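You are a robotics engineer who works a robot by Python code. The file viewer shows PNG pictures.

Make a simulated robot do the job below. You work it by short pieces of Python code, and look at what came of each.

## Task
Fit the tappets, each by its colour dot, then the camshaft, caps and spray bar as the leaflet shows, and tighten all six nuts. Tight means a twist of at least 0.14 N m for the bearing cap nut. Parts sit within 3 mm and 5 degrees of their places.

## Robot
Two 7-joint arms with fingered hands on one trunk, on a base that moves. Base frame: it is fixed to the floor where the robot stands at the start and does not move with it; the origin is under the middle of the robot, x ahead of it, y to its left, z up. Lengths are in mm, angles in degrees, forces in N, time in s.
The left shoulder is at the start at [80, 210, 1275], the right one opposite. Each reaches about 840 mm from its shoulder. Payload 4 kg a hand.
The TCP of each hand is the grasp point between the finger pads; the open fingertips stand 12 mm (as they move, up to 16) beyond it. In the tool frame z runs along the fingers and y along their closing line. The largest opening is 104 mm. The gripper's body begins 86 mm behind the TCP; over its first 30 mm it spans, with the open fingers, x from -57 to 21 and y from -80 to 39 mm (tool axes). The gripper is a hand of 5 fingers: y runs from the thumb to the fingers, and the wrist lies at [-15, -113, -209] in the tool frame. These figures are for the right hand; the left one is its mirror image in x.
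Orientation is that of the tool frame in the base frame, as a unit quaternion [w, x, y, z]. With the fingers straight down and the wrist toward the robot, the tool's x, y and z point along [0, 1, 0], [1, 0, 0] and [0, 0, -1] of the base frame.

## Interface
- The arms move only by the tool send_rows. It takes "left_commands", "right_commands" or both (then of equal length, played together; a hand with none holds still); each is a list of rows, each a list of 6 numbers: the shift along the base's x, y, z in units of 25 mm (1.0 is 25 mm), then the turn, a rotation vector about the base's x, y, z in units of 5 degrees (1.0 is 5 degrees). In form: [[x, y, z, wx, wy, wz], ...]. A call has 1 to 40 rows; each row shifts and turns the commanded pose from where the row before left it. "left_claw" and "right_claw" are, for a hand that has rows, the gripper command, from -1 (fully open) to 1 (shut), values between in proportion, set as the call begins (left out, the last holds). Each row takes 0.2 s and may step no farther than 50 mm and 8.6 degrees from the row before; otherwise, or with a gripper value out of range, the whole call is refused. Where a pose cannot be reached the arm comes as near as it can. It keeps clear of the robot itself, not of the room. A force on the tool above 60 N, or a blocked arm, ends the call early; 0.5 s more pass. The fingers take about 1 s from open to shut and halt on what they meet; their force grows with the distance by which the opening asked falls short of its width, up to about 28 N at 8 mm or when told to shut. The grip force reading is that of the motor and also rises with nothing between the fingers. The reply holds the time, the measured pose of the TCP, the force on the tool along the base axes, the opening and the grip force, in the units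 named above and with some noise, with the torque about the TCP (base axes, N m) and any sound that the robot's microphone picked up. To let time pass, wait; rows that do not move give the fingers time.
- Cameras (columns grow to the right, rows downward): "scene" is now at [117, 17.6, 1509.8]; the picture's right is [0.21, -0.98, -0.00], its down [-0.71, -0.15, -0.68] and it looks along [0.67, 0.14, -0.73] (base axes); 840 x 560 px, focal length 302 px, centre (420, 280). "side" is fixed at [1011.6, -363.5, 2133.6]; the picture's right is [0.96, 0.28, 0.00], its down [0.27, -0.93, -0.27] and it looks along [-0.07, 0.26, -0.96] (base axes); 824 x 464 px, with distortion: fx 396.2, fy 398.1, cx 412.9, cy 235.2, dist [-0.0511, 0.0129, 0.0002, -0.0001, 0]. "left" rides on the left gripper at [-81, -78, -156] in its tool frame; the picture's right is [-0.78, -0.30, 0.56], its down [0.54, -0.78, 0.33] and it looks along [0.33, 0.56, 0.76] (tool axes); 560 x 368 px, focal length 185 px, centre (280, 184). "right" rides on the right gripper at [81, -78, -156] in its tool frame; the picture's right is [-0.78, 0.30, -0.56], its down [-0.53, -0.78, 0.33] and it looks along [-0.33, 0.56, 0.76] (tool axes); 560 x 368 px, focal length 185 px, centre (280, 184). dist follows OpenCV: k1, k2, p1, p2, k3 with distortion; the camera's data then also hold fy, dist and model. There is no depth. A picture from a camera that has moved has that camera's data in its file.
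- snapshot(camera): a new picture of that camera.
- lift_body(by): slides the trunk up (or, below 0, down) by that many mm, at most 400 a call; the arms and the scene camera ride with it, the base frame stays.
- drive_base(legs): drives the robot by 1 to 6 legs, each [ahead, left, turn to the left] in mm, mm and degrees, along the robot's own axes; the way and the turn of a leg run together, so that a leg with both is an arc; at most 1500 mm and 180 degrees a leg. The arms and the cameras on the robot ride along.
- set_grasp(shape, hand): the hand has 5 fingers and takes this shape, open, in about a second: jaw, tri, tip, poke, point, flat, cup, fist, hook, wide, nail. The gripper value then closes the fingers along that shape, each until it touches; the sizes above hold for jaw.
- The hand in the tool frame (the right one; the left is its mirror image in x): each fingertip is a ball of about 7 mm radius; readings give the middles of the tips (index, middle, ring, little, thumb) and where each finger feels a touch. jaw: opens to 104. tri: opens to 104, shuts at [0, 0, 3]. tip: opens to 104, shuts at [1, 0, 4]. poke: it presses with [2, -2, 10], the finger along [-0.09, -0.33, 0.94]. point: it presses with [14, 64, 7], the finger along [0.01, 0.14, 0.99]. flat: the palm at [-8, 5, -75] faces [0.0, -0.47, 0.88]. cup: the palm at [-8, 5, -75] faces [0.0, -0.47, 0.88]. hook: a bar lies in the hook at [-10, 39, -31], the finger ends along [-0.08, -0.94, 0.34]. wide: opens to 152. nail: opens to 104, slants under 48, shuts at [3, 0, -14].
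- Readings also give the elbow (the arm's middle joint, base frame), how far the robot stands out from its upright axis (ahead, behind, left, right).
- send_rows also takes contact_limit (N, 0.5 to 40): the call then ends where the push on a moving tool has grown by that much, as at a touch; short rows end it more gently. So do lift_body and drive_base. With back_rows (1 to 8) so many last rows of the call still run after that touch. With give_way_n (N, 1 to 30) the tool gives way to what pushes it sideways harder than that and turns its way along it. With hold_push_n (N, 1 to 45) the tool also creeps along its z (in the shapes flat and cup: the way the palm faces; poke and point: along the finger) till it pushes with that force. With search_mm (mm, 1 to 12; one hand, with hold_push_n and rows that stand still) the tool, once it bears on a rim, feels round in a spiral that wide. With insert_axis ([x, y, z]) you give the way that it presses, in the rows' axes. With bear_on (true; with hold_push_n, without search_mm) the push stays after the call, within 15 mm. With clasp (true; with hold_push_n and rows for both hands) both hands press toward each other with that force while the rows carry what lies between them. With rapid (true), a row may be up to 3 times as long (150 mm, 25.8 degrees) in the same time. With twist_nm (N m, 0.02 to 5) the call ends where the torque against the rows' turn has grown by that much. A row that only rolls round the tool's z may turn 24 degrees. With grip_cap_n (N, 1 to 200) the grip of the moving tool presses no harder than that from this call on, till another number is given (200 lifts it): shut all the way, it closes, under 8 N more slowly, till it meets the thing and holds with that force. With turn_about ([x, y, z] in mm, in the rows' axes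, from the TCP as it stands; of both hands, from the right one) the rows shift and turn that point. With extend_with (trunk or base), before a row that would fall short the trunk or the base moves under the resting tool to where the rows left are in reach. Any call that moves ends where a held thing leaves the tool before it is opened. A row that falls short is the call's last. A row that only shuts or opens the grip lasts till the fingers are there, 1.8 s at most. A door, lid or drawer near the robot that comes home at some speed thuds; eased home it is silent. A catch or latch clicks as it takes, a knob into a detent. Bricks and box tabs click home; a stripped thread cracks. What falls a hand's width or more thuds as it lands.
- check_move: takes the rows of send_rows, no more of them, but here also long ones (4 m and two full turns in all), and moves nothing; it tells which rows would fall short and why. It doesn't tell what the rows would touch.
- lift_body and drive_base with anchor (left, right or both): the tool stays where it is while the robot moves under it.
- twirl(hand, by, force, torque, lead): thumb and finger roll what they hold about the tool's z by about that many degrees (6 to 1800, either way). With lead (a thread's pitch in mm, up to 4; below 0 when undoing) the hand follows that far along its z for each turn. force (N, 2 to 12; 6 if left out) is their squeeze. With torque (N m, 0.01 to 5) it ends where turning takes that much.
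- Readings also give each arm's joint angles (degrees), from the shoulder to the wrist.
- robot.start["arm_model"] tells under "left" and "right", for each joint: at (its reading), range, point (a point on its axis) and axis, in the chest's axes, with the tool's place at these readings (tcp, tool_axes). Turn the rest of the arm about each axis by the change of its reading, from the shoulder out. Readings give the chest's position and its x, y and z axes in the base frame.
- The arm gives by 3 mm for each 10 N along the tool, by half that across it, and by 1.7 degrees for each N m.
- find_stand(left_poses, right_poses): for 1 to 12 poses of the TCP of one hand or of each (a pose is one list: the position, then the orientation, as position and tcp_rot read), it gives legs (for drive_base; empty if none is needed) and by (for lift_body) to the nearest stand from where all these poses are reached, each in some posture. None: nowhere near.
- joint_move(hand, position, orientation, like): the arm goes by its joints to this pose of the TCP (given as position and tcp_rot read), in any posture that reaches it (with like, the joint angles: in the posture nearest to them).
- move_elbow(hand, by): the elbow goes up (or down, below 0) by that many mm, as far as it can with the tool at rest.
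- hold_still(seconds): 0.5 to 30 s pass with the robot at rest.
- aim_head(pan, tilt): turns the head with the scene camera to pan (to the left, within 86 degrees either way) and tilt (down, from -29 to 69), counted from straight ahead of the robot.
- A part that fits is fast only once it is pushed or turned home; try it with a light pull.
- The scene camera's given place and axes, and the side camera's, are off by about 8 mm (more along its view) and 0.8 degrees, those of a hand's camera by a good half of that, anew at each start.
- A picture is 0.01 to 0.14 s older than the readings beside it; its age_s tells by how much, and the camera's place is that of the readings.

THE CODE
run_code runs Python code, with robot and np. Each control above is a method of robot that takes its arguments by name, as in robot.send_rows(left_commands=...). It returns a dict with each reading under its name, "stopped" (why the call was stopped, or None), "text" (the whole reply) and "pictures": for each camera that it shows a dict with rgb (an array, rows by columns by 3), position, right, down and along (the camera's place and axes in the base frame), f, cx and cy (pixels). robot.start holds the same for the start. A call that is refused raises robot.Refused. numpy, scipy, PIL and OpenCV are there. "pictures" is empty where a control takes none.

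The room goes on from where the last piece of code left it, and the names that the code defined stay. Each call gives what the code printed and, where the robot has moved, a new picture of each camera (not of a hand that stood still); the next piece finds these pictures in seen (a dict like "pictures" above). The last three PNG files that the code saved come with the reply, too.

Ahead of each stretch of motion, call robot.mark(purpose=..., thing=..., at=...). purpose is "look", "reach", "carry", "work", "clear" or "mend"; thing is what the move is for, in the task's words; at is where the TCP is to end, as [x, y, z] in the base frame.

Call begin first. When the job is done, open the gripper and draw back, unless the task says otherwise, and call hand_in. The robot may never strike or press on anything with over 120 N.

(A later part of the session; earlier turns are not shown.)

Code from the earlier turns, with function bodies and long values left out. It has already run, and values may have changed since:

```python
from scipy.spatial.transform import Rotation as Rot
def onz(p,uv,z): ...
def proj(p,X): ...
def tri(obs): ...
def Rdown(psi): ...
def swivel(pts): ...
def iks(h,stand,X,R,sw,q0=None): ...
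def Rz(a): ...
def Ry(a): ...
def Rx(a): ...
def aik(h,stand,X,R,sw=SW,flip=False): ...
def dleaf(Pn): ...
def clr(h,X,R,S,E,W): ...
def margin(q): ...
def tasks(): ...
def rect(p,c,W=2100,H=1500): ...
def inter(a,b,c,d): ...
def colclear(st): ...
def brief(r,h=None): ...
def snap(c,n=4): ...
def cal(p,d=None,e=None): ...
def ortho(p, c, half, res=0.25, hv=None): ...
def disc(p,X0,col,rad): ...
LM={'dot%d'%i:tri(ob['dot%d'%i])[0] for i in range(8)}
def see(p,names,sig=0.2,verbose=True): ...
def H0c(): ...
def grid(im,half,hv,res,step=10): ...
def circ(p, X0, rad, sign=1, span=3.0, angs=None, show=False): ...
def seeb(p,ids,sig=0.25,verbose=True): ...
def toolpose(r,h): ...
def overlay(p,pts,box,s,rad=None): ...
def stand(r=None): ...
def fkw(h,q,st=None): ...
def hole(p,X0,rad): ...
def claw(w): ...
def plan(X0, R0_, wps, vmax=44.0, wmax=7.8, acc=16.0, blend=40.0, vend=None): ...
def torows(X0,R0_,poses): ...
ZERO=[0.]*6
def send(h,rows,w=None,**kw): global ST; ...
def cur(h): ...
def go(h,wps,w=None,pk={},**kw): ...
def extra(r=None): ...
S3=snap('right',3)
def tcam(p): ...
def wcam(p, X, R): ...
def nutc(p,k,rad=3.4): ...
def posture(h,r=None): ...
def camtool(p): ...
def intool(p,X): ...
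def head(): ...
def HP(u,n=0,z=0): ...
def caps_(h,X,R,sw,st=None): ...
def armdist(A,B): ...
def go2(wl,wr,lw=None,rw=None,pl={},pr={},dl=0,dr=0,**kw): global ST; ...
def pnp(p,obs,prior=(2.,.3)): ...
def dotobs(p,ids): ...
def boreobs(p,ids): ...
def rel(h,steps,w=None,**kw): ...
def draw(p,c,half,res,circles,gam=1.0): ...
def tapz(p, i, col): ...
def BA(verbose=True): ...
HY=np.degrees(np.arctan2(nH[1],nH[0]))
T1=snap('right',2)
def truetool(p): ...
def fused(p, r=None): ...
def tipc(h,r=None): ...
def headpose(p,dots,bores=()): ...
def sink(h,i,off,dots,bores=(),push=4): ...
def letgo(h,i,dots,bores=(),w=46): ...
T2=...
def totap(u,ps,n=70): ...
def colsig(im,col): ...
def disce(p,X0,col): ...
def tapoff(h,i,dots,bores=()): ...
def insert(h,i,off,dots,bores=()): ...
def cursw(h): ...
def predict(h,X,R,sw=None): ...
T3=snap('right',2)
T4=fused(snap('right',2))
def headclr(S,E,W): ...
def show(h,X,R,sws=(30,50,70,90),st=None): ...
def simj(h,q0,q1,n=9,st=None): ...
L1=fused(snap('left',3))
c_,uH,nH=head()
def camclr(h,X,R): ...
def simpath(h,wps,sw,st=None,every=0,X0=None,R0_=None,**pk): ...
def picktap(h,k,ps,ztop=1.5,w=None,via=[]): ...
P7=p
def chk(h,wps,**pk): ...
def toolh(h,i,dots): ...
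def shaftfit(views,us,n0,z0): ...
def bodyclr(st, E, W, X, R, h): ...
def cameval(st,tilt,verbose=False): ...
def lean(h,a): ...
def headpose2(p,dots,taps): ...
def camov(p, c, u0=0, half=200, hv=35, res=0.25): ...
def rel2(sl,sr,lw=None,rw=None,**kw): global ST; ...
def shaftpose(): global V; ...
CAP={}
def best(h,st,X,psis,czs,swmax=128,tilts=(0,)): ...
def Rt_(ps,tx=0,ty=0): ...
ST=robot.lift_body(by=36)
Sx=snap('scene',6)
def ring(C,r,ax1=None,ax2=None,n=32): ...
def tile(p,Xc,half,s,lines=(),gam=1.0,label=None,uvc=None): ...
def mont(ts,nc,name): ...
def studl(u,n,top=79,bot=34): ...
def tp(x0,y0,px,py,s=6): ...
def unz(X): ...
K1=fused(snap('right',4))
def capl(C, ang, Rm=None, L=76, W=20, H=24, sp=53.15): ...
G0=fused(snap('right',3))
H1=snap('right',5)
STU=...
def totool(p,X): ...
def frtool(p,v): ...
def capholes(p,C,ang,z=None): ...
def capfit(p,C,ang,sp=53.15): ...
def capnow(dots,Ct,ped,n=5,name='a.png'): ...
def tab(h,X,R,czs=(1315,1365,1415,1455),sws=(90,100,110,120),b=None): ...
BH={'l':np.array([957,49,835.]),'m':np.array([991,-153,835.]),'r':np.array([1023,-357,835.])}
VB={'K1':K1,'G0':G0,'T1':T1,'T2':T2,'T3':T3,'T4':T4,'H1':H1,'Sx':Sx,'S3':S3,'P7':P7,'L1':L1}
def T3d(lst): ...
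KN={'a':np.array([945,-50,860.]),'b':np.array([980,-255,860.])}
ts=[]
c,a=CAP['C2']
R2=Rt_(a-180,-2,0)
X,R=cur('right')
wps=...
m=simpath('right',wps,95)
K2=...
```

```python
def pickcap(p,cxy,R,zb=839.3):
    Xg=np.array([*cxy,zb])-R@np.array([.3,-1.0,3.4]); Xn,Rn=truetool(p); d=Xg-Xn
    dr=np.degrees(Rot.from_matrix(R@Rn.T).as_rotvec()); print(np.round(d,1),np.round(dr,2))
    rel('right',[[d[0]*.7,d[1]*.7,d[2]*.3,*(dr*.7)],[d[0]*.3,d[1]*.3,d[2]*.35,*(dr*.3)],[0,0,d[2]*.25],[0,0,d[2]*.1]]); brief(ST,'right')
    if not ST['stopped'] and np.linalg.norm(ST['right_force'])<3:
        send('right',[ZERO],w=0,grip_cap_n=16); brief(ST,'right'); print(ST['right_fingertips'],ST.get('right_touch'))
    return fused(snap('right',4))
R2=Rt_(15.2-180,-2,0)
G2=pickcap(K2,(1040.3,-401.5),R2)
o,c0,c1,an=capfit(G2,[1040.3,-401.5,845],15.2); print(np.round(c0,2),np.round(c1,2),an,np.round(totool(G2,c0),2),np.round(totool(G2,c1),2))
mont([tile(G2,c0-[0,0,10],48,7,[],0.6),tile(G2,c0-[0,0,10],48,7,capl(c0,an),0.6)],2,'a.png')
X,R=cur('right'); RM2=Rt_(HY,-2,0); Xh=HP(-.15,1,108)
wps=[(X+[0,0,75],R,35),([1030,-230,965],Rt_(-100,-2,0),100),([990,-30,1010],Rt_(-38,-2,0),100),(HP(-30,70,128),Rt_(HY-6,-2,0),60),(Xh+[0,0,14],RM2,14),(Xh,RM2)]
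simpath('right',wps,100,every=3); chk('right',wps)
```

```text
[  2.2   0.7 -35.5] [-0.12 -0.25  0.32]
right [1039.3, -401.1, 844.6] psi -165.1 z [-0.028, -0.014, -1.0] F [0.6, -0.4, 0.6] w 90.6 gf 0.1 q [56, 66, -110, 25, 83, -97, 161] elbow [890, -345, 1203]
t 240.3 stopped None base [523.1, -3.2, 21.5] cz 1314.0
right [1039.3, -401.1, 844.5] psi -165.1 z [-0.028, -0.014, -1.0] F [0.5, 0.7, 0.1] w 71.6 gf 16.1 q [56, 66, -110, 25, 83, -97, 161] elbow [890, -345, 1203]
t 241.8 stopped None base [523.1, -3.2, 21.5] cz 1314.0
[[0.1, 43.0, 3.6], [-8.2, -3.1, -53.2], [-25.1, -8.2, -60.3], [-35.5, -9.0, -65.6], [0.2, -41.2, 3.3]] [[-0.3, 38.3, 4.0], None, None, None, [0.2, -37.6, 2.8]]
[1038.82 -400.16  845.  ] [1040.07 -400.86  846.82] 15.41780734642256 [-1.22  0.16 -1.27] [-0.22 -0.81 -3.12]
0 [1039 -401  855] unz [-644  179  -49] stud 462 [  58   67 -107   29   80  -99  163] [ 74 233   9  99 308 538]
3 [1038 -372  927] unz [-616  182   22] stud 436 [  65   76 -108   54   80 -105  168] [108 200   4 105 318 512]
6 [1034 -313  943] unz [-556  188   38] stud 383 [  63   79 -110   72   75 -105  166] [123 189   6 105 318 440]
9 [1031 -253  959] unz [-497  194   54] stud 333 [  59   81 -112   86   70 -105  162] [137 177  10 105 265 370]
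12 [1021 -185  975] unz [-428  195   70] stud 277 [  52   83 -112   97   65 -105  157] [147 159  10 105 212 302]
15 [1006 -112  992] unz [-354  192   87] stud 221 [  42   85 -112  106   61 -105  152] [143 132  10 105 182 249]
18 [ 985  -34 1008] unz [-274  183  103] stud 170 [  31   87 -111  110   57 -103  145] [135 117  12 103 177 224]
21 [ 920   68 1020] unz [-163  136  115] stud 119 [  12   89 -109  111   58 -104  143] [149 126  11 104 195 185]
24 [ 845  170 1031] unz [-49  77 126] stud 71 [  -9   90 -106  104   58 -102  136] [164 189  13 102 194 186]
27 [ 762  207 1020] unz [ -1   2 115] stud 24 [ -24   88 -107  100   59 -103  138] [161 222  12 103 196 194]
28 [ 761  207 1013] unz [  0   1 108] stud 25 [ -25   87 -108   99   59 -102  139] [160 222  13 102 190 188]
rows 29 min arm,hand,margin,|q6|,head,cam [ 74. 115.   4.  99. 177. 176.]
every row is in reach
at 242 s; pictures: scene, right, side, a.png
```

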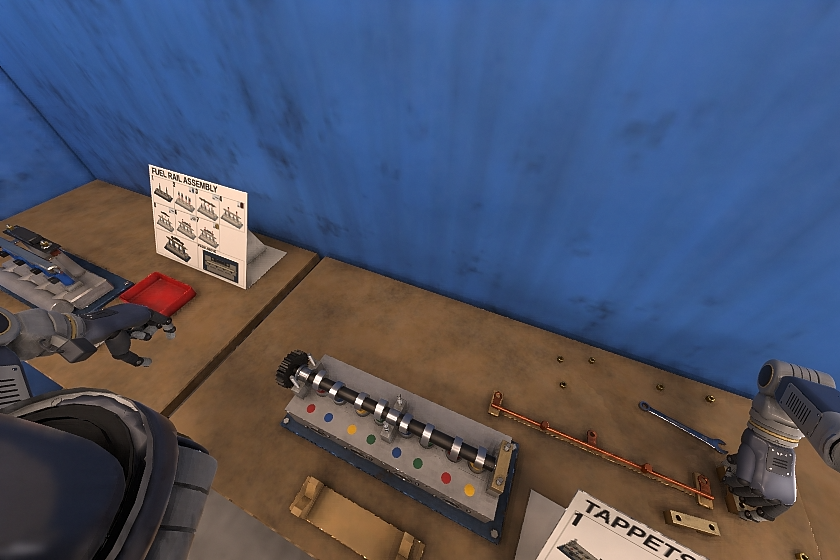

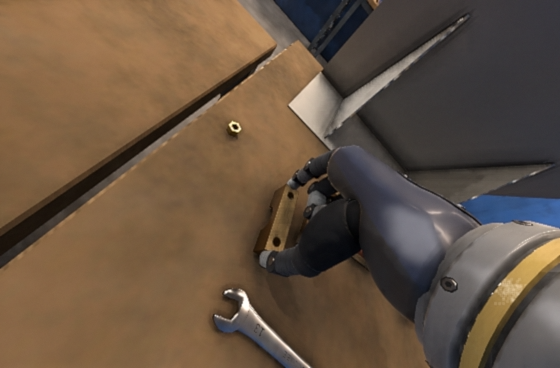

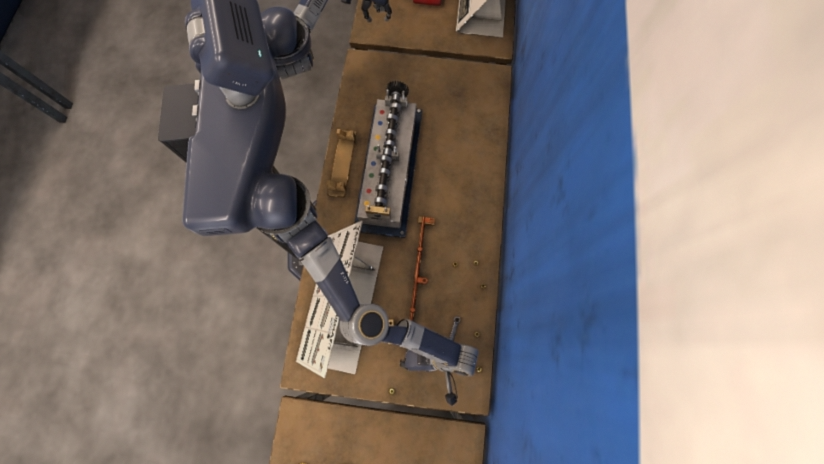

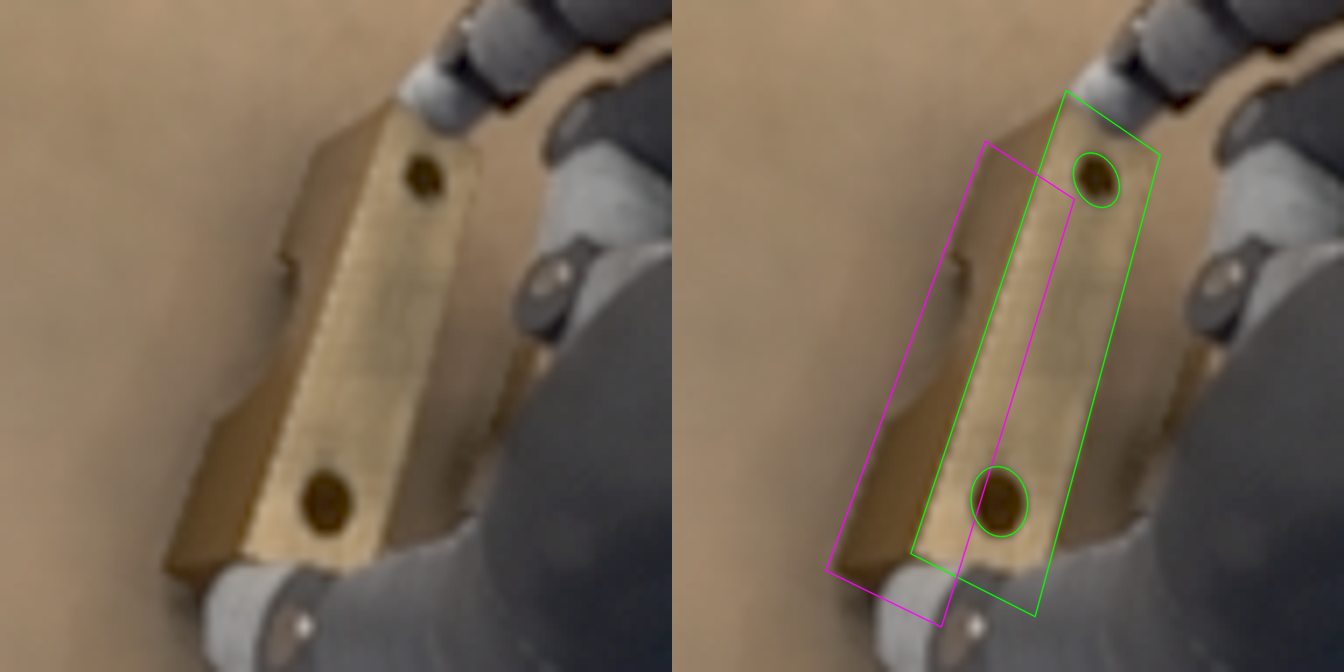

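```python
Ct2=np.array([-1.3,0.25,-1.1]); X,R=cur('right'); RM2=Rz(HY+164.7)@R
Xh=HP(-.15,-.23,111)-RM2@Ct2
wps=[(X+[0,0,70],Rz(4)@R,35),([1030,-230,965],Rt_(-98,-2,0),100),([990,-30,1010],Rt_(-38,-2,0),100),(HP(-30,70,128),Rt_(HY-6,-2,0),60),(Xh+[0,0,14],RM2,14),(Xh,RM2)]
robot.mark(purpose='carry',thing='bearing cap',at=[float(v) for v in HP(0,0,58)])
go('right',wps); print(cursw('right'),ST.get('right_touch'))
H5=snap('right',1); print({i:np.round(proj(cal(H5),LM['dot%d'%i])[0]).tolist() for i in range(8)})
H5,c0,c1,an=capnow([1,2,3],Ct2,'M')
```

```text
right [759.1, 206.9, 1017.4] psi 8.8 z [0.029, 0.009, -1.0] F [0.0, 0.7, -0.7] w 71.5 gf 16.4 q [-25, 88, -109, 99, 60, -101, 140] elbow [895, 36, 1318]
t 247.8 stopped None base [523.1, -3.2, 21.5] cz 1319.7
101.71421009811996 [[0.0, 39.2, 3.7], None, None, None, [1.2, -36.8, 3.0]]
{0: [78.0, 203.0], 1: [124.0, 222.0], 2: [173.0, 244.0], 3: [207.0, 259.0], 4: [244.0, 275.0], 5: [270.0, 286.0], 6: [299.0, 298.0], 7: [319.0, 307.0]}
(array([ 0.34, -0.22, -0.21, -0.02,  0.09, -0.01]), 0.03) tcp [  1.72   0.94 111.37] cap(z by pick) [  0.96   0.71 112.48] cap(z by spacing) [ 1.680e+00 -3.000e-02  1.138e+02] yaw -0.06 target [-0.15 -0.24 79.  ] tool [-0.76 -0.19 -1.11]
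at 248 s; pictures: scene, right, side, a.png
```

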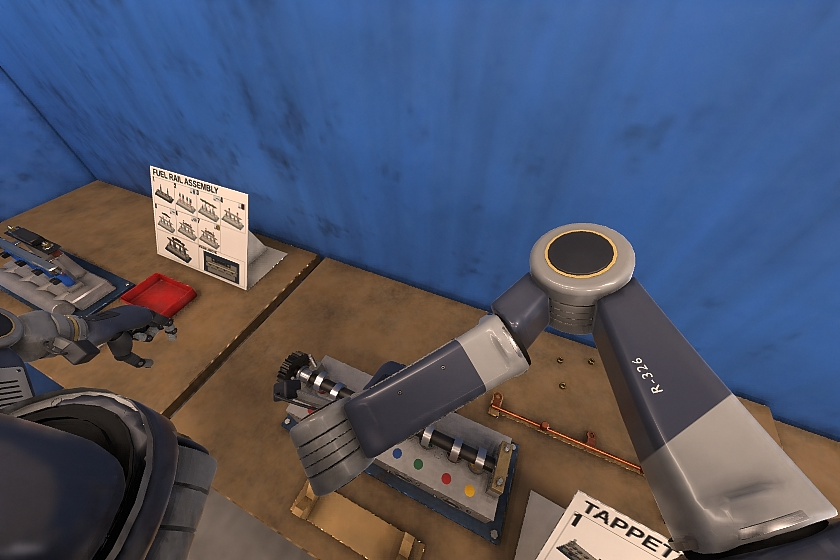

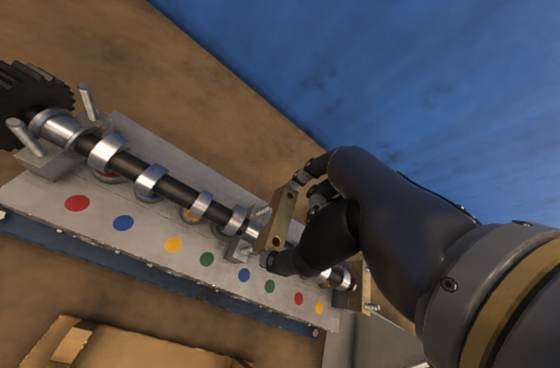

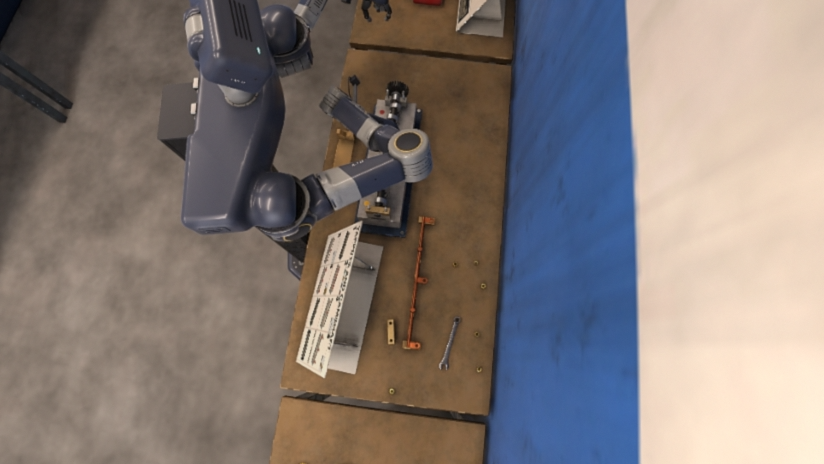

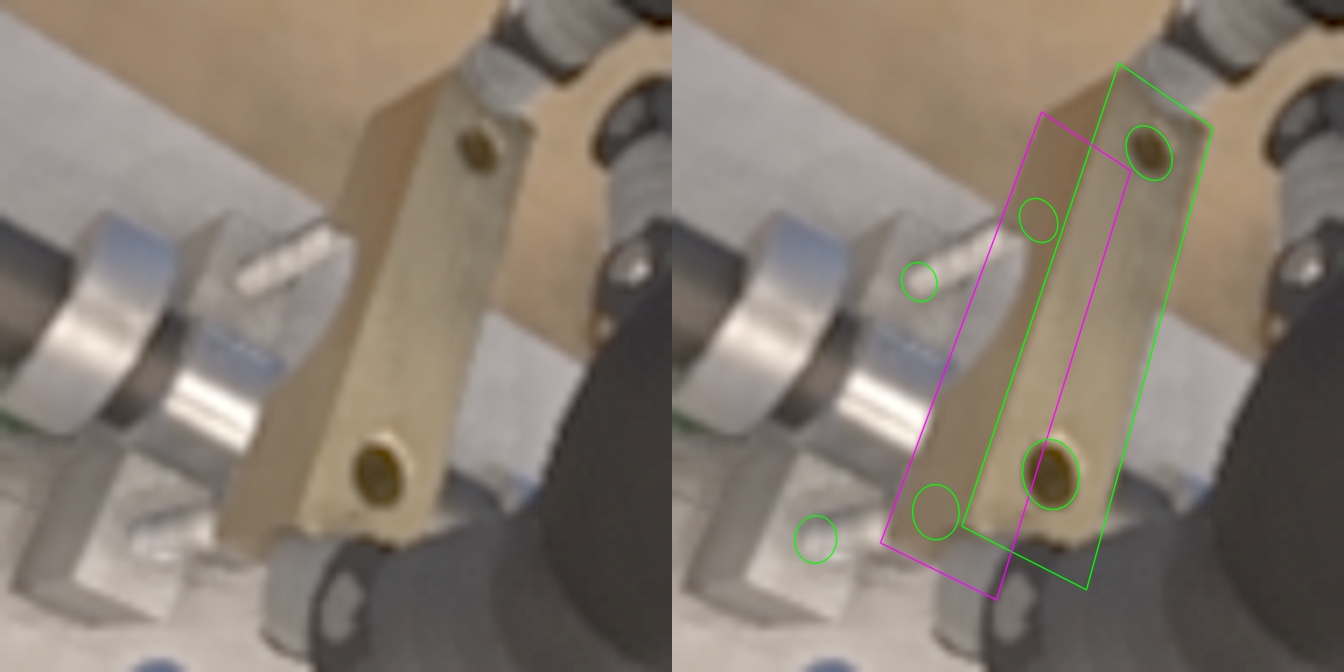

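```python
def lowercap(c0,an,dots,Ct,ped):
    T=(STU[ped+'r']+STU[ped+'f'])/2; d=T-c0; h=c0[2]-T[2]-24-3
    rel('right',[[d[0],d[1],-h*.5,0,0,HY-an],[0,0,-h*.5]])
    p,c0,c1,an=capnow(dots,Ct,ped); d=T-(0.7*c0+0.3*c1); print('left to correct',np.round(d[:2],2),round(HY-an,2))
    if np.hypot(*d[:2])>2: return p
    rel('right',[[d[0],d[1],-1,0,0,0]]+[[0,0,-2.5]]*4+[[0,0,-4.5]]*7+[[0,0,-2]]*4,contact_limit=4); brief(ST,'right'); print(unz(ST['right_position']),ST['right_wrist_torque'],ST.get('right_touch'))
    return capnow(dots,Ct,ped,name='b.png')[0]
H6=lowercap(c0,an,[1,2,3,5,6],Ct2,'M')
```

```text
(array([-0.33, -0.75,  0.28,  0.04,  0.06,  0.05]), 0.02) tcp [1.0000e-02 1.9000e-01 1.0465e+02] cap(z by pick) [-7.4000e-01 -1.0000e-02  1.0575e+02] cap(z by spacing) [ 8.0000e-02 -8.6000e-01  1.0725e+02] yaw -0.06 target [-0.15 -0.24 79.  ] tool [-0.75 -0.17 -1.11]
left to correct [-0.02  0.35] 0.06
right [759.5, 207.0, 964.8] psi 8.8 z [0.029, 0.009, -1.0] F [-0.5, 0.5, 1.7] w 71.5 gf 16.5 q [-27, 84, -115, 96, 56, -96, 143] elbow [885, 38, 1291]
t 252.8 stopped stopped in row 16 (right hand): the force on the tool changed by as much as was asked; the commanded pose now lies on the row's line, as far along as the tool got base [523.1, -3.2, 21.5] cz 1311.5
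[ 0.34 -0.76 60.05] [0.02, 0.0, 0.03] [[-0.2, 39.1, 3.8], None, None, None, [0.8, -36.6, 2.7]]
(array([ 1.3 , -1.37,  0.08,  0.08,  0.11,  0.14]), 0.03) tcp [ 0.26  0.06 59.37] cap(z by pick) [ 0.28 -1.13 60.47] cap(z by spacing) [-0.41 -0.41 59.19] yaw 0.96 target [-0.15 -0.24 79.  ] tool [ 0.02 -1.15 -1.14]
at 253 s; pictures: scene, right, side, a.png, b.png
```

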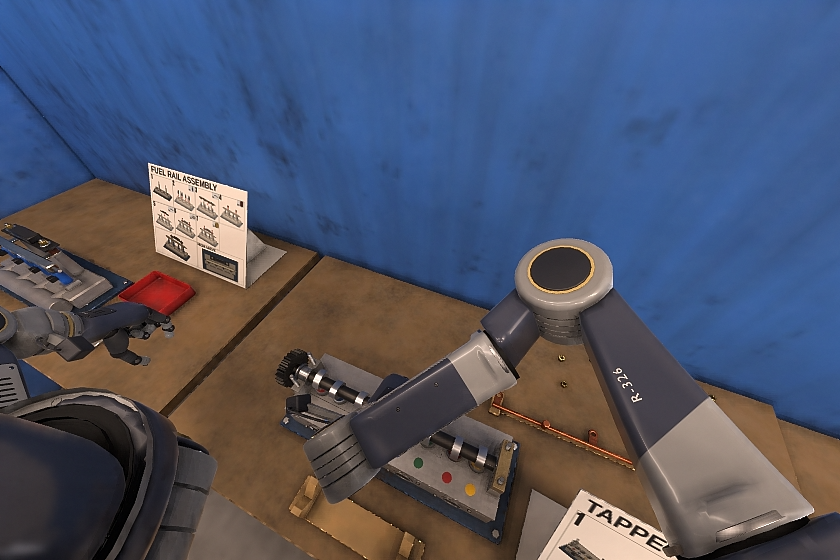

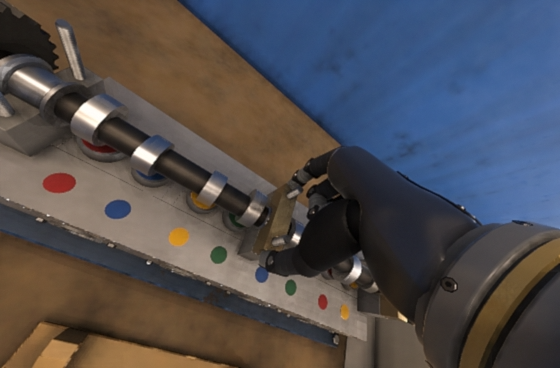

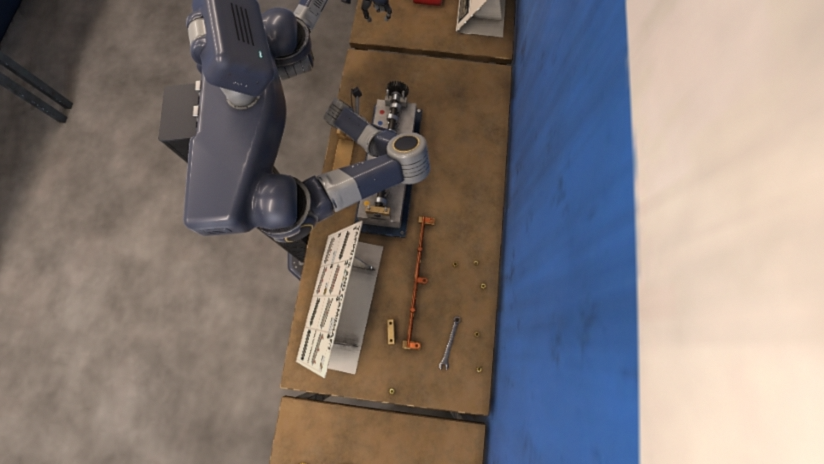

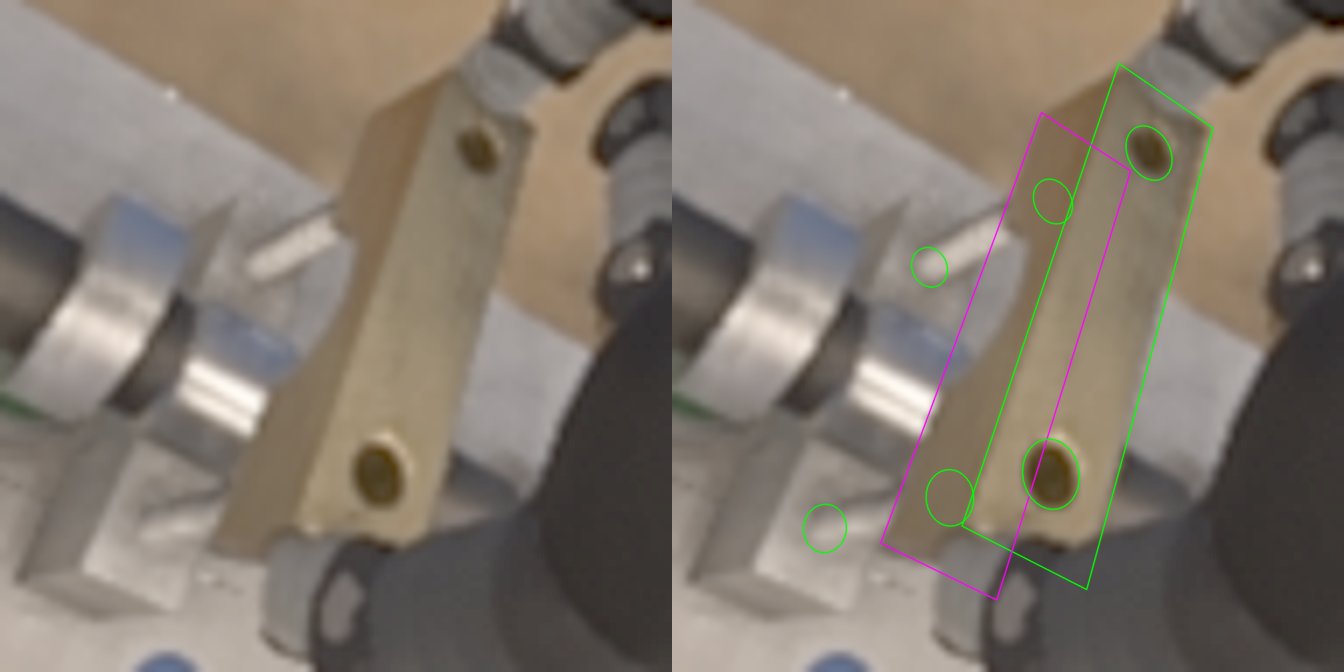

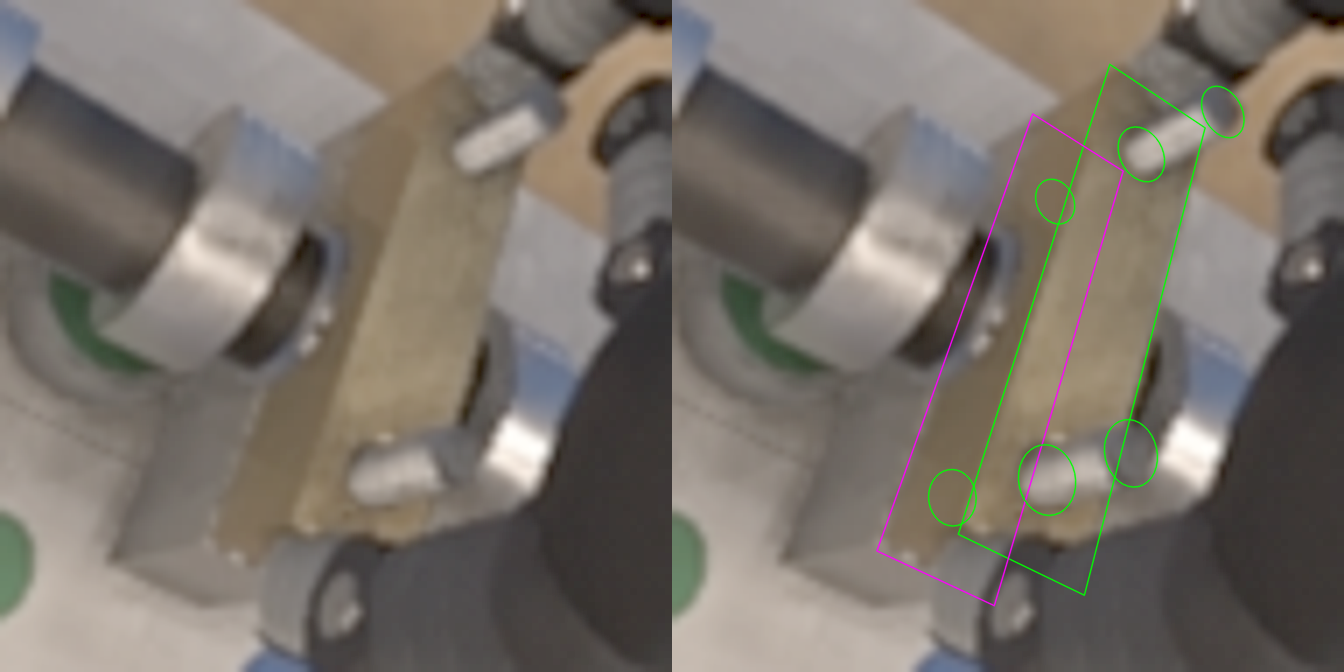

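```python
print(cursw('right'))
c,a=CAP['C1']; X,R=cur('right'); bx,by,hd,cz=stand()
for ty in (6,10):
    R1=Rt_(a,0,ty); print('lean',ty)
    tab('right',[c[0],c[1],844],R1,czs=(1375,1395,1415)); tab('right',HP(209,0,59),Rt_(HY,0,ty),czs=(1375,1395,1415))
R1=Rt_(a,0,8); st=(bx,by,hd,cz+85)
wps=[(HP(-60,110,135),Rt_(HY+8,0,0),90),([1010,-60,990],Rt_(62,0,4),100),([975,-270,935],Rt_(a-6,0,8),60),([c[0],c[1],905],R1,22),([c[0],c[1],880],R1)]
for sw in (90,100,110): simpath('right',wps,sw,st=st,X0=X+[0,0,85],R0_=R,every=2 if sw==100 else 0)
```

```text
103.14863693325194
lean 6
   1375 q4 47 hand 72 [(90, 14, 19, -82), (100, 28, 20, -78), (110, 41, 23, -74), (120, 54, 16, -71)]
   1395 q4 42 hand 72 [(90, 22, 21, -81), (100, 34, 23, -78), (110, 46, 24, -74), (120, 58, 16, -72)]
   1415 q4 35 hand 72 [(90, 31, 25, -80), (100, 41, 26, -77), (110, 51, 25, -75), (120, 61, 17, -72)]
   1375 q4 30 hand 417 [(90, 184, 28, -77), (100, 195, 28, -75), (110, 206, 28, -73), (120, 215, 23, -70)]
   1395 q4 26 hand 417 [(90, 197, 24, -74), (100, 208, 24, -72), (110, 218, 24, -70), (120, 227, 23, -68)]
   1415 q4 20 hand 417 [(90, 211, 18, -71), (100, 220, 18, -69), (110, 229, 18, -68), (120, 237, 18, -66)]
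lean 10
   1375 q4 44 hand 80 [(90, 21, 22, -84), (100, 34, 24, -81), (110, 48, 25, -78), (120, 61, 16, -75)]
   1395 q4 38 hand 80 [(90, 30, 25, -83), (100, 41, 26, -80), (110, 53, 25, -77), (120, 65, 17, -75)]
   1415 q4 31 hand 80 [(90, 39, 29, -83), (100, 48, 29, -80), (110, 59, 26, -78), (120, 69, 18, -76)]
   1375 q4 37 hand 407 [(90, 179, 35, -76), (100, 192, 35, -73), (110, 204, 31, -71), (120, 215, 22, -68)]
   1395 q4 33 hand 407 [(90, 191, 31, -73), (100, 204, 31, -71), (110, 216, 31, -69), (120, 227, 22, -66)]
   1415 q4 28 hand 407 [(90, 204, 26, -70), (100, 216, 26, -68), (110, 227, 26, -66), (120, 238, 22, -64)]
rows 20 min arm,hand,margin,|q6|,head,cam [ 43.  56.  12.  33. 185. 166.]
0 [ 769  203 1049] unz [ -5   8 144] stud 18 [ -23   82 -113   97   53  -97  140] [228 220  18  97 222 218]
2 [ 831  180 1043] unz [-38  66 139] stud 55 [  -8   82 -116  103   45  -90  129] [199 193  25  90 213 197]
4 [ 896  130 1032] unz [-97 122 127] stud 137 [  15   81 -120  110   32  -76  113] [154 148  27  76 203 188]
6 [ 939   61 1017] unz [-172  153  112] stud 133 [  42   79 -125  114   22  -54   88] [112 106  22  54 185 182]
8 [ 980  -10 1001] unz [-248  183   96] stud 162 [  64   77 -124  107   42  -30   41] [131  94  23  30 216 166]
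10 [1001  -84  984] unz [-325  192   79] stud 202 [  76   75 -121   95   97  -30  -35] [141  96  26  30 272 204]
12 [ 994 -159  964] unz [-398  172   59] stud 239 [  82   73 -119   84  117  -47  -74] [126  91  25  47 326 266]
14 [ 981 -234  944] unz [-470  148   40] stud 288 [  84   70 -117   70  120  -66  -98] [112  89  23  66 378 340]
16 [ 953 -307  919] unz [-538  108   14] stud 339 [  86   66 -115   58  115  -78 -116] [ 86  69  21  78 389 405]
18 [ 935 -337  887] unz [-565   86  -18] stud 361 [  87   63 -115   51  112  -80 -125] [ 59  56  20  80 386 425]
19 [ 934 -337  880] unz [-565   86  -25] stud 361 [  86   62 -115   49  112  -80 -126] [ 55  59  21  80 385 424]
rows 20 min arm,hand,margin,|q6|,head,cam [ 55.  56.  18.  25. 185. 166.]
rows 20 min arm,hand,margin,|q6|,head,cam [ 68.  56.  17.  18. 185. 166.]
at 253 s; pictures: none, as the robot has not moved
```

```python
X,R=cur('right')
robot.mark(purpose='clear',thing='bearing cap',at=[float(v) for v in X+[0,0,85]])
send('right',[ZERO],w=92); brief(ST,'right')
if ST['right_grip_width']>86:
    ST=robot.lift_body(by=85); brief(ST,'right')
    robot.mark(purpose='reach',thing='bearing cap',at=[float(c[0]),float(c[1]),843.])
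    if chk('right',wps):
        go('right',wps); print(cursw('right'),predict('right',[c[0],c[1],844],R1))
        K3=fused(snap('right',4))
        o,c0,c1,an=capfit(K3,[c[0],c[1],844.6],a); print(np.round(c0,2),np.round(c1,2),an,[round(x[1],2) for x in o])
        mont([tile(K3,c0-[0,0,10],48,7,[],0.6),tile(K3,c0-[0,0,10],48,7,capl(c0,an),0.6)],2,'a.png')
```

```text
right [759.8, 206.4, 965.5] psi 8.8 z [0.028, 0.011, -1.0] F [-0.4, 0.3, -0.8] w 95.7 gf 0.0 q [-26, 83, -115, 96, 55, -97, 142] elbow [885, 38, 1282]
t 254.3 stopped None base [523.1, -3.2, 21.5] cz 1314.5
right [760.3, 206.1, 1048.7] psi 8.8 z [0.028, 0.011, -1.0] F [-0.5, 0.3, -0.1] w 95.3 gf 0.1 q [-26, 84, -115, 96, 55, -97, 143] elbow [886, 37, 1370]
t 255.9 stopped None base [523.1, -3.2, 21.5] cz 1396.9
every row is in reach
right [934.3, -336.7, 881.6] psi 109.0 z [-0.132, -0.044, -0.99] F [-0.5, 0.0, 0.7] w 95.2 gf 0.1 q [82, 68, -129, 49, -51, 74, 50] elbow [799, -424, 1294]
t 261.0 stopped None base [523.1, -3.2, 21.5] cz 1397.3
117.87565144442226 (59, 76, [79, 62, -129, 39, 129, -74, -134])
[ 935.22 -336.79  844.6 ] [ 934.84 -337.98  847.1 ] 109.29243073499839 [np.float64(4.08), np.float64(4.38)]
at 261 s; pictures: scene, right, left, side, a.png
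```

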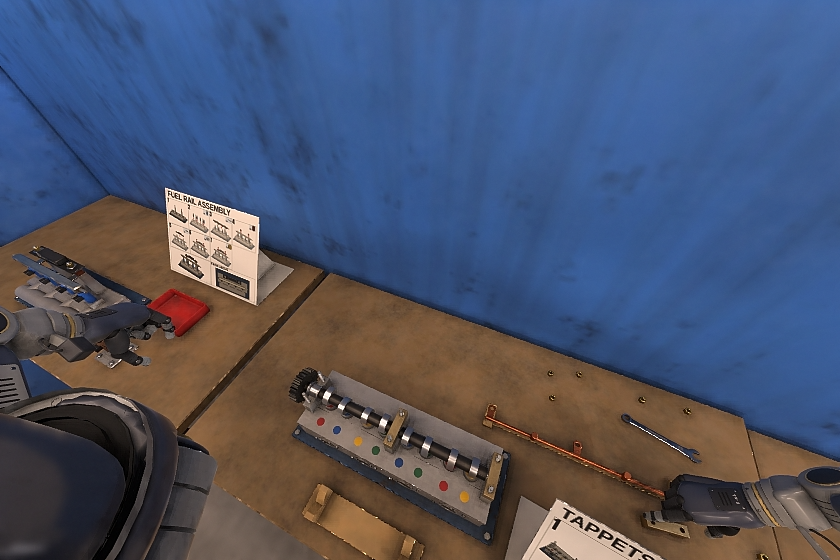

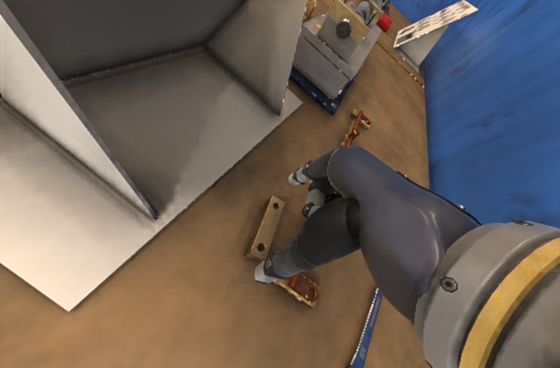

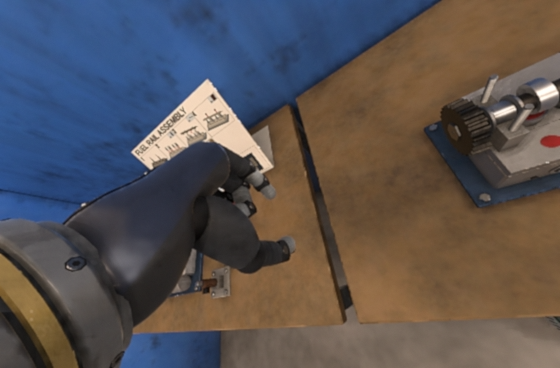

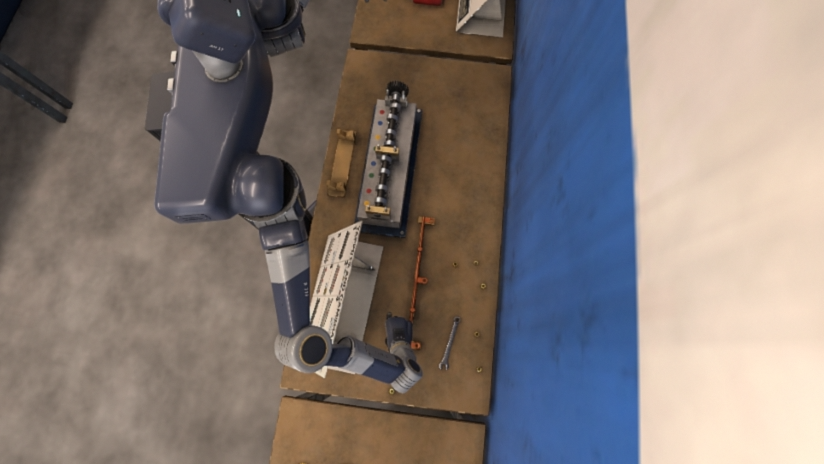

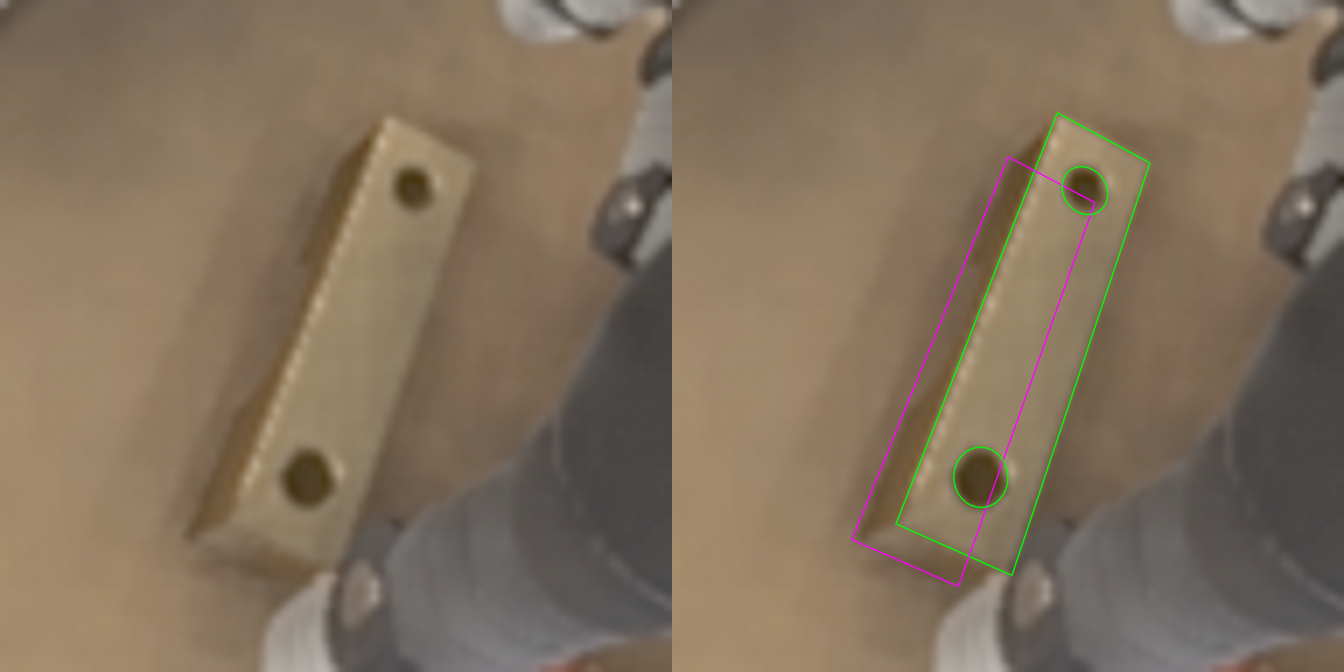

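```python
R1=Rt_(109.3,0,8)
G3=pickcap(K3,(935.1,-337.1),R1,839.2)
o,c0,c1,an=capfit(G3,[935.1,-337.1,845],109.3); print(np.round(c0,2),np.round(c1,2),an,np.round(totool(G3,c0),2),np.round(totool(G3,c1),2))
mont([tile(G3,c0-[0,0,10],48,7,[],0.6),tile(G3,c0-[0,0,10],48,7,capl(c0,an),0.6)],2,'a.png')
X,R=cur('right'); RL=Rz(HY-an)@R; Xh=HP(208.65,-.23,111)
wps=[(X+[8,8,70],R,35),([985,-240,950],Rt_(95,0,8),60),([1005,-40,1000],Rt_(50,0,8),100),(HP(130,85,130),Rt_(HY+4,0,8),80),(Xh+[0,0,14],RL,14),(Xh,RL)]
simpath('right',wps,110,every=3); chk('right',wps); print(cursw('right'))
```

```text
[  0.8   0.8 -38.3] [-0.02 -0.04  0.21]
right [935.5, -337.9, 843.6] psi 109.0 z [-0.132, -0.042, -0.99] F [-0.5, 0.4, 0.8] w 95.1 gf 0.1 q [78, 62, -129, 39, -51, 74, 46] elbow [805, -408, 1264]
t 262.1 stopped None base [523.1, -3.2, 21.5] cz 1397.3
right [935.7, -337.9, 843.6] psi 109.0 z [-0.132, -0.042, -0.99] F [0.0, -0.6, 0.7] w 70.7 gf 15.5 q [78, 62, -129, 39, -51, 74, 46] elbow [805, -408, 1264]
t 264.0 stopped None base [523.1, -3.2, 21.5] cz 1397.3
[[-0.4, 41.6, 3.6], [-7.9, -2.6, -53.3], [-24.8, -7.0, -62.0], [-36.5, -6.9, -67.1], [0.8, -43.8, 2.5]] [[-0.4, 36.9, 2.9], None, None, None, [1.1, -39.7, 3.0]]
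[ 936.63 -337.97  845.  ] [ 936.24 -339.13  846.97] 109.27312204600746 [-0.95 -1.34 -2.44] [ 0.05 -2.31 -4.28]
0 [ 937 -337  854] unz [-565   88  -50] stud 361 [  81   61 -122   41  122  -76 -131] [ 57  73  25  76 383 421]
3 [ 966 -281  933] unz [-514  126   29] stud 321 [  83   73 -123   63  127  -70 -111] [115  78  24  70 392 383]
6 [ 992 -172  967] unz [-410  168   62] stud 247 [  80   78 -125   82  130  -45  -80] [141  94  22  45 339 280]
9 [999 -67 992] unz [-308  192   88] stud 193 [  71   82 -128   99   92  -19  -12] [151 104  19  19 262 199]
12 [ 961   55 1008] unz [-182  174  104] stud 150 [  45   84 -129  109   22  -35   90] [118 117  18  35 189 177]
15 [ 906  171 1019] unz [-58 139 114] stud 127 [  12   85 -126  104   30  -58  117] [155 157  21  58 188 183]
18 [ 852  288 1029] unz [ 66 103 125] stud 101 [ -17   86 -120   83   48  -69  125] [237 271  27  69 189 212]
21 [ 769  385 1032] unz [174  37 127] stud 36 [ -44   83 -116   54   60  -75  125] [237 382  31  75 208 196]
24 [ 727  413 1016] unz [209   0 111] stud 26 [ -56   79 -115   39   63  -75  123] [235 416  32  75 194 194]
rows 25 min arm,hand,margin,|q6|,head,cam [ 57.  64.  18.  19. 178. 174.]
every row is in reach
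117.76654752975442
at 264 s; pictures: scene, right, side, a.png
```

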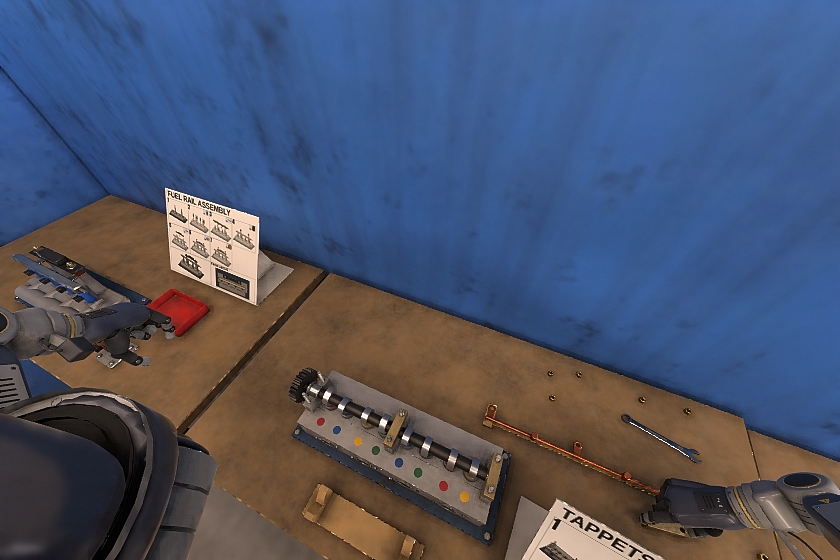

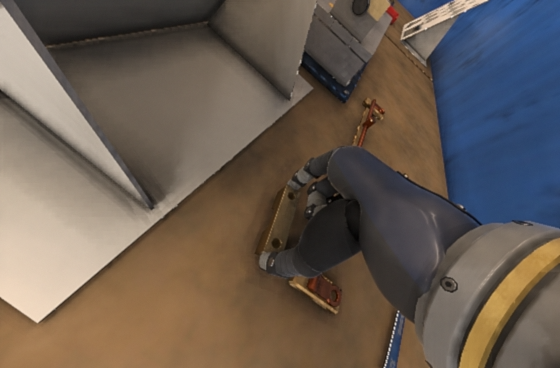

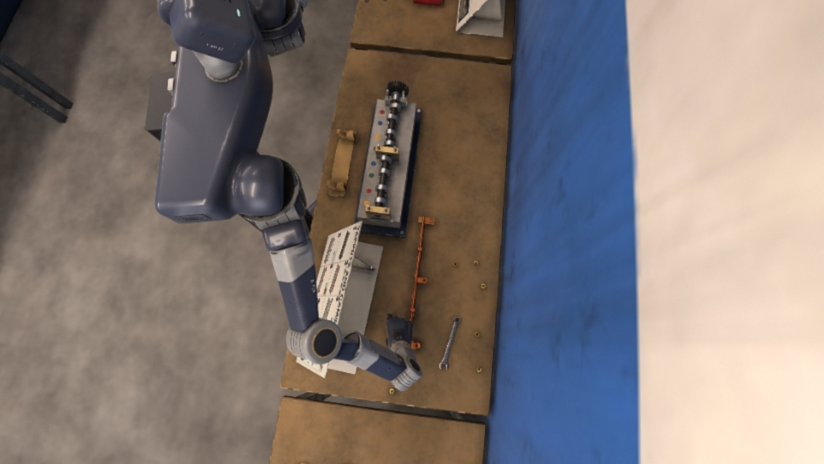

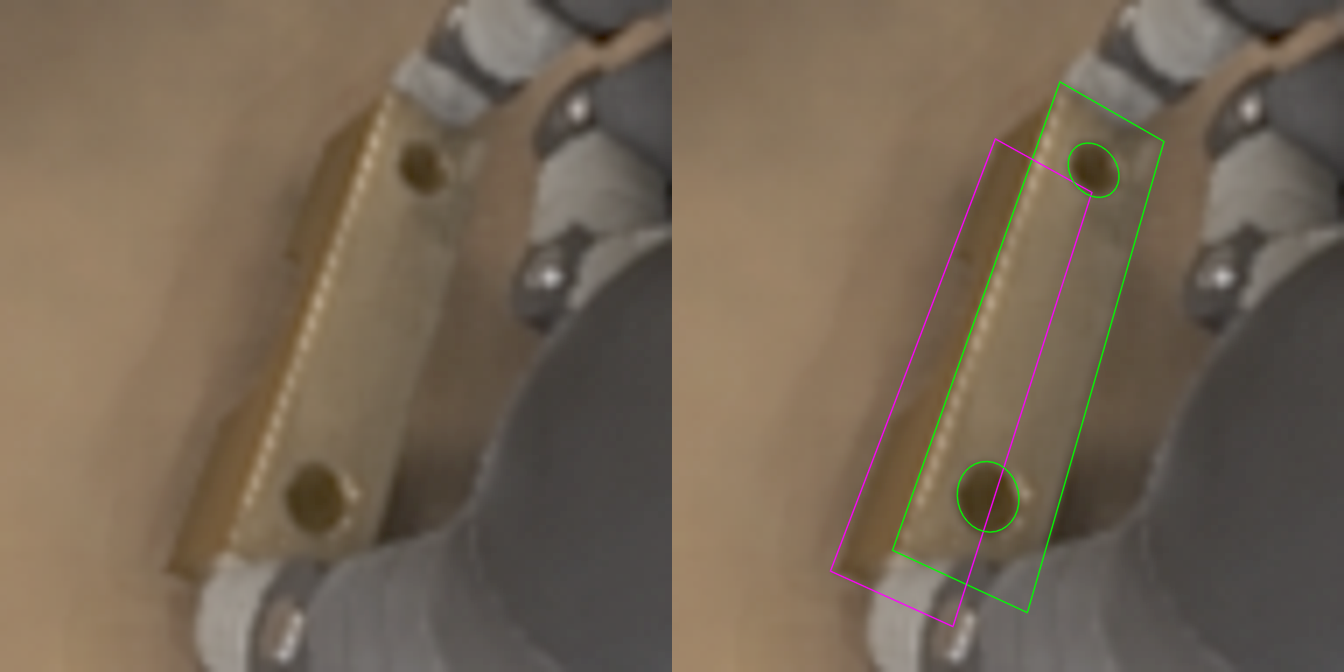

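```python
Ct1=np.array([-0.95,-1.4,-2.4]); Xh=HP(208.65,-.23,111)-RL@Ct1
wps=[(X+[8,8,70],R,35),([985,-240,950],Rt_(95,0,8),60),([1005,-40,1000],Rt_(50,0,8),100),(HP(130,85,130),Rt_(HY+4,0,8),80),(Xh+[0,0,14],RL,14),(Xh,RL)]
robot.mark(purpose='carry',thing='bearing cap',at=[float(v) for v in HP(208.6,0,58)])
go('right',wps); print(cursw('right'),ST.get('right_touch'))
H7=snap('right',1); print({i:np.round(proj(cal(H7),LM['dot%d'%i])[0]).tolist() for i in range(8)})
H7,c0,c1,an=capnow([1,2,3],Ct1,'L')
```

```text
right [723.5, 415.3, 1010.5] psi 9.3 z [-0.019, 0.134, -0.991] F [-0.4, 0.0, -0.2] w 70.9 gf 15.9 q [-56, 74, -102, 37, 51, -78, 120] elbow [759, 108, 1315]
t 270.3 stopped None base [523.1, -3.2, 21.5] cz 1397.5
96.10054100615405 [[0.3, 37.0, 3.9], None, None, None, [-0.3, -37.7, 3.1]]
{0: [263.0, 278.0], 1: [290.0, 290.0], 2: [321.0, 303.0], 3: [344.0, 313.0], 4: [370.0, 324.0], 5: [390.0, 333.0], 6: [413.0, 343.0], 7: [430.0, 350.0]}
(array([ 0.6 , -0.28,  0.48,  0.01,  0.12,  0.1 ]), 0.01) tcp [ 2.1223e+02 -1.0000e-01  1.0499e+02] cap(z by pick) [211.08  -1.25 107.23] cap(z by spacing) [211.85  -2.26 109.27] yaw -0.11 target [208.65  -0.22  79.  ] tool [-0.83 -1.14 -2.38]
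at 270 s; pictures: scene, right, side, a.png
```

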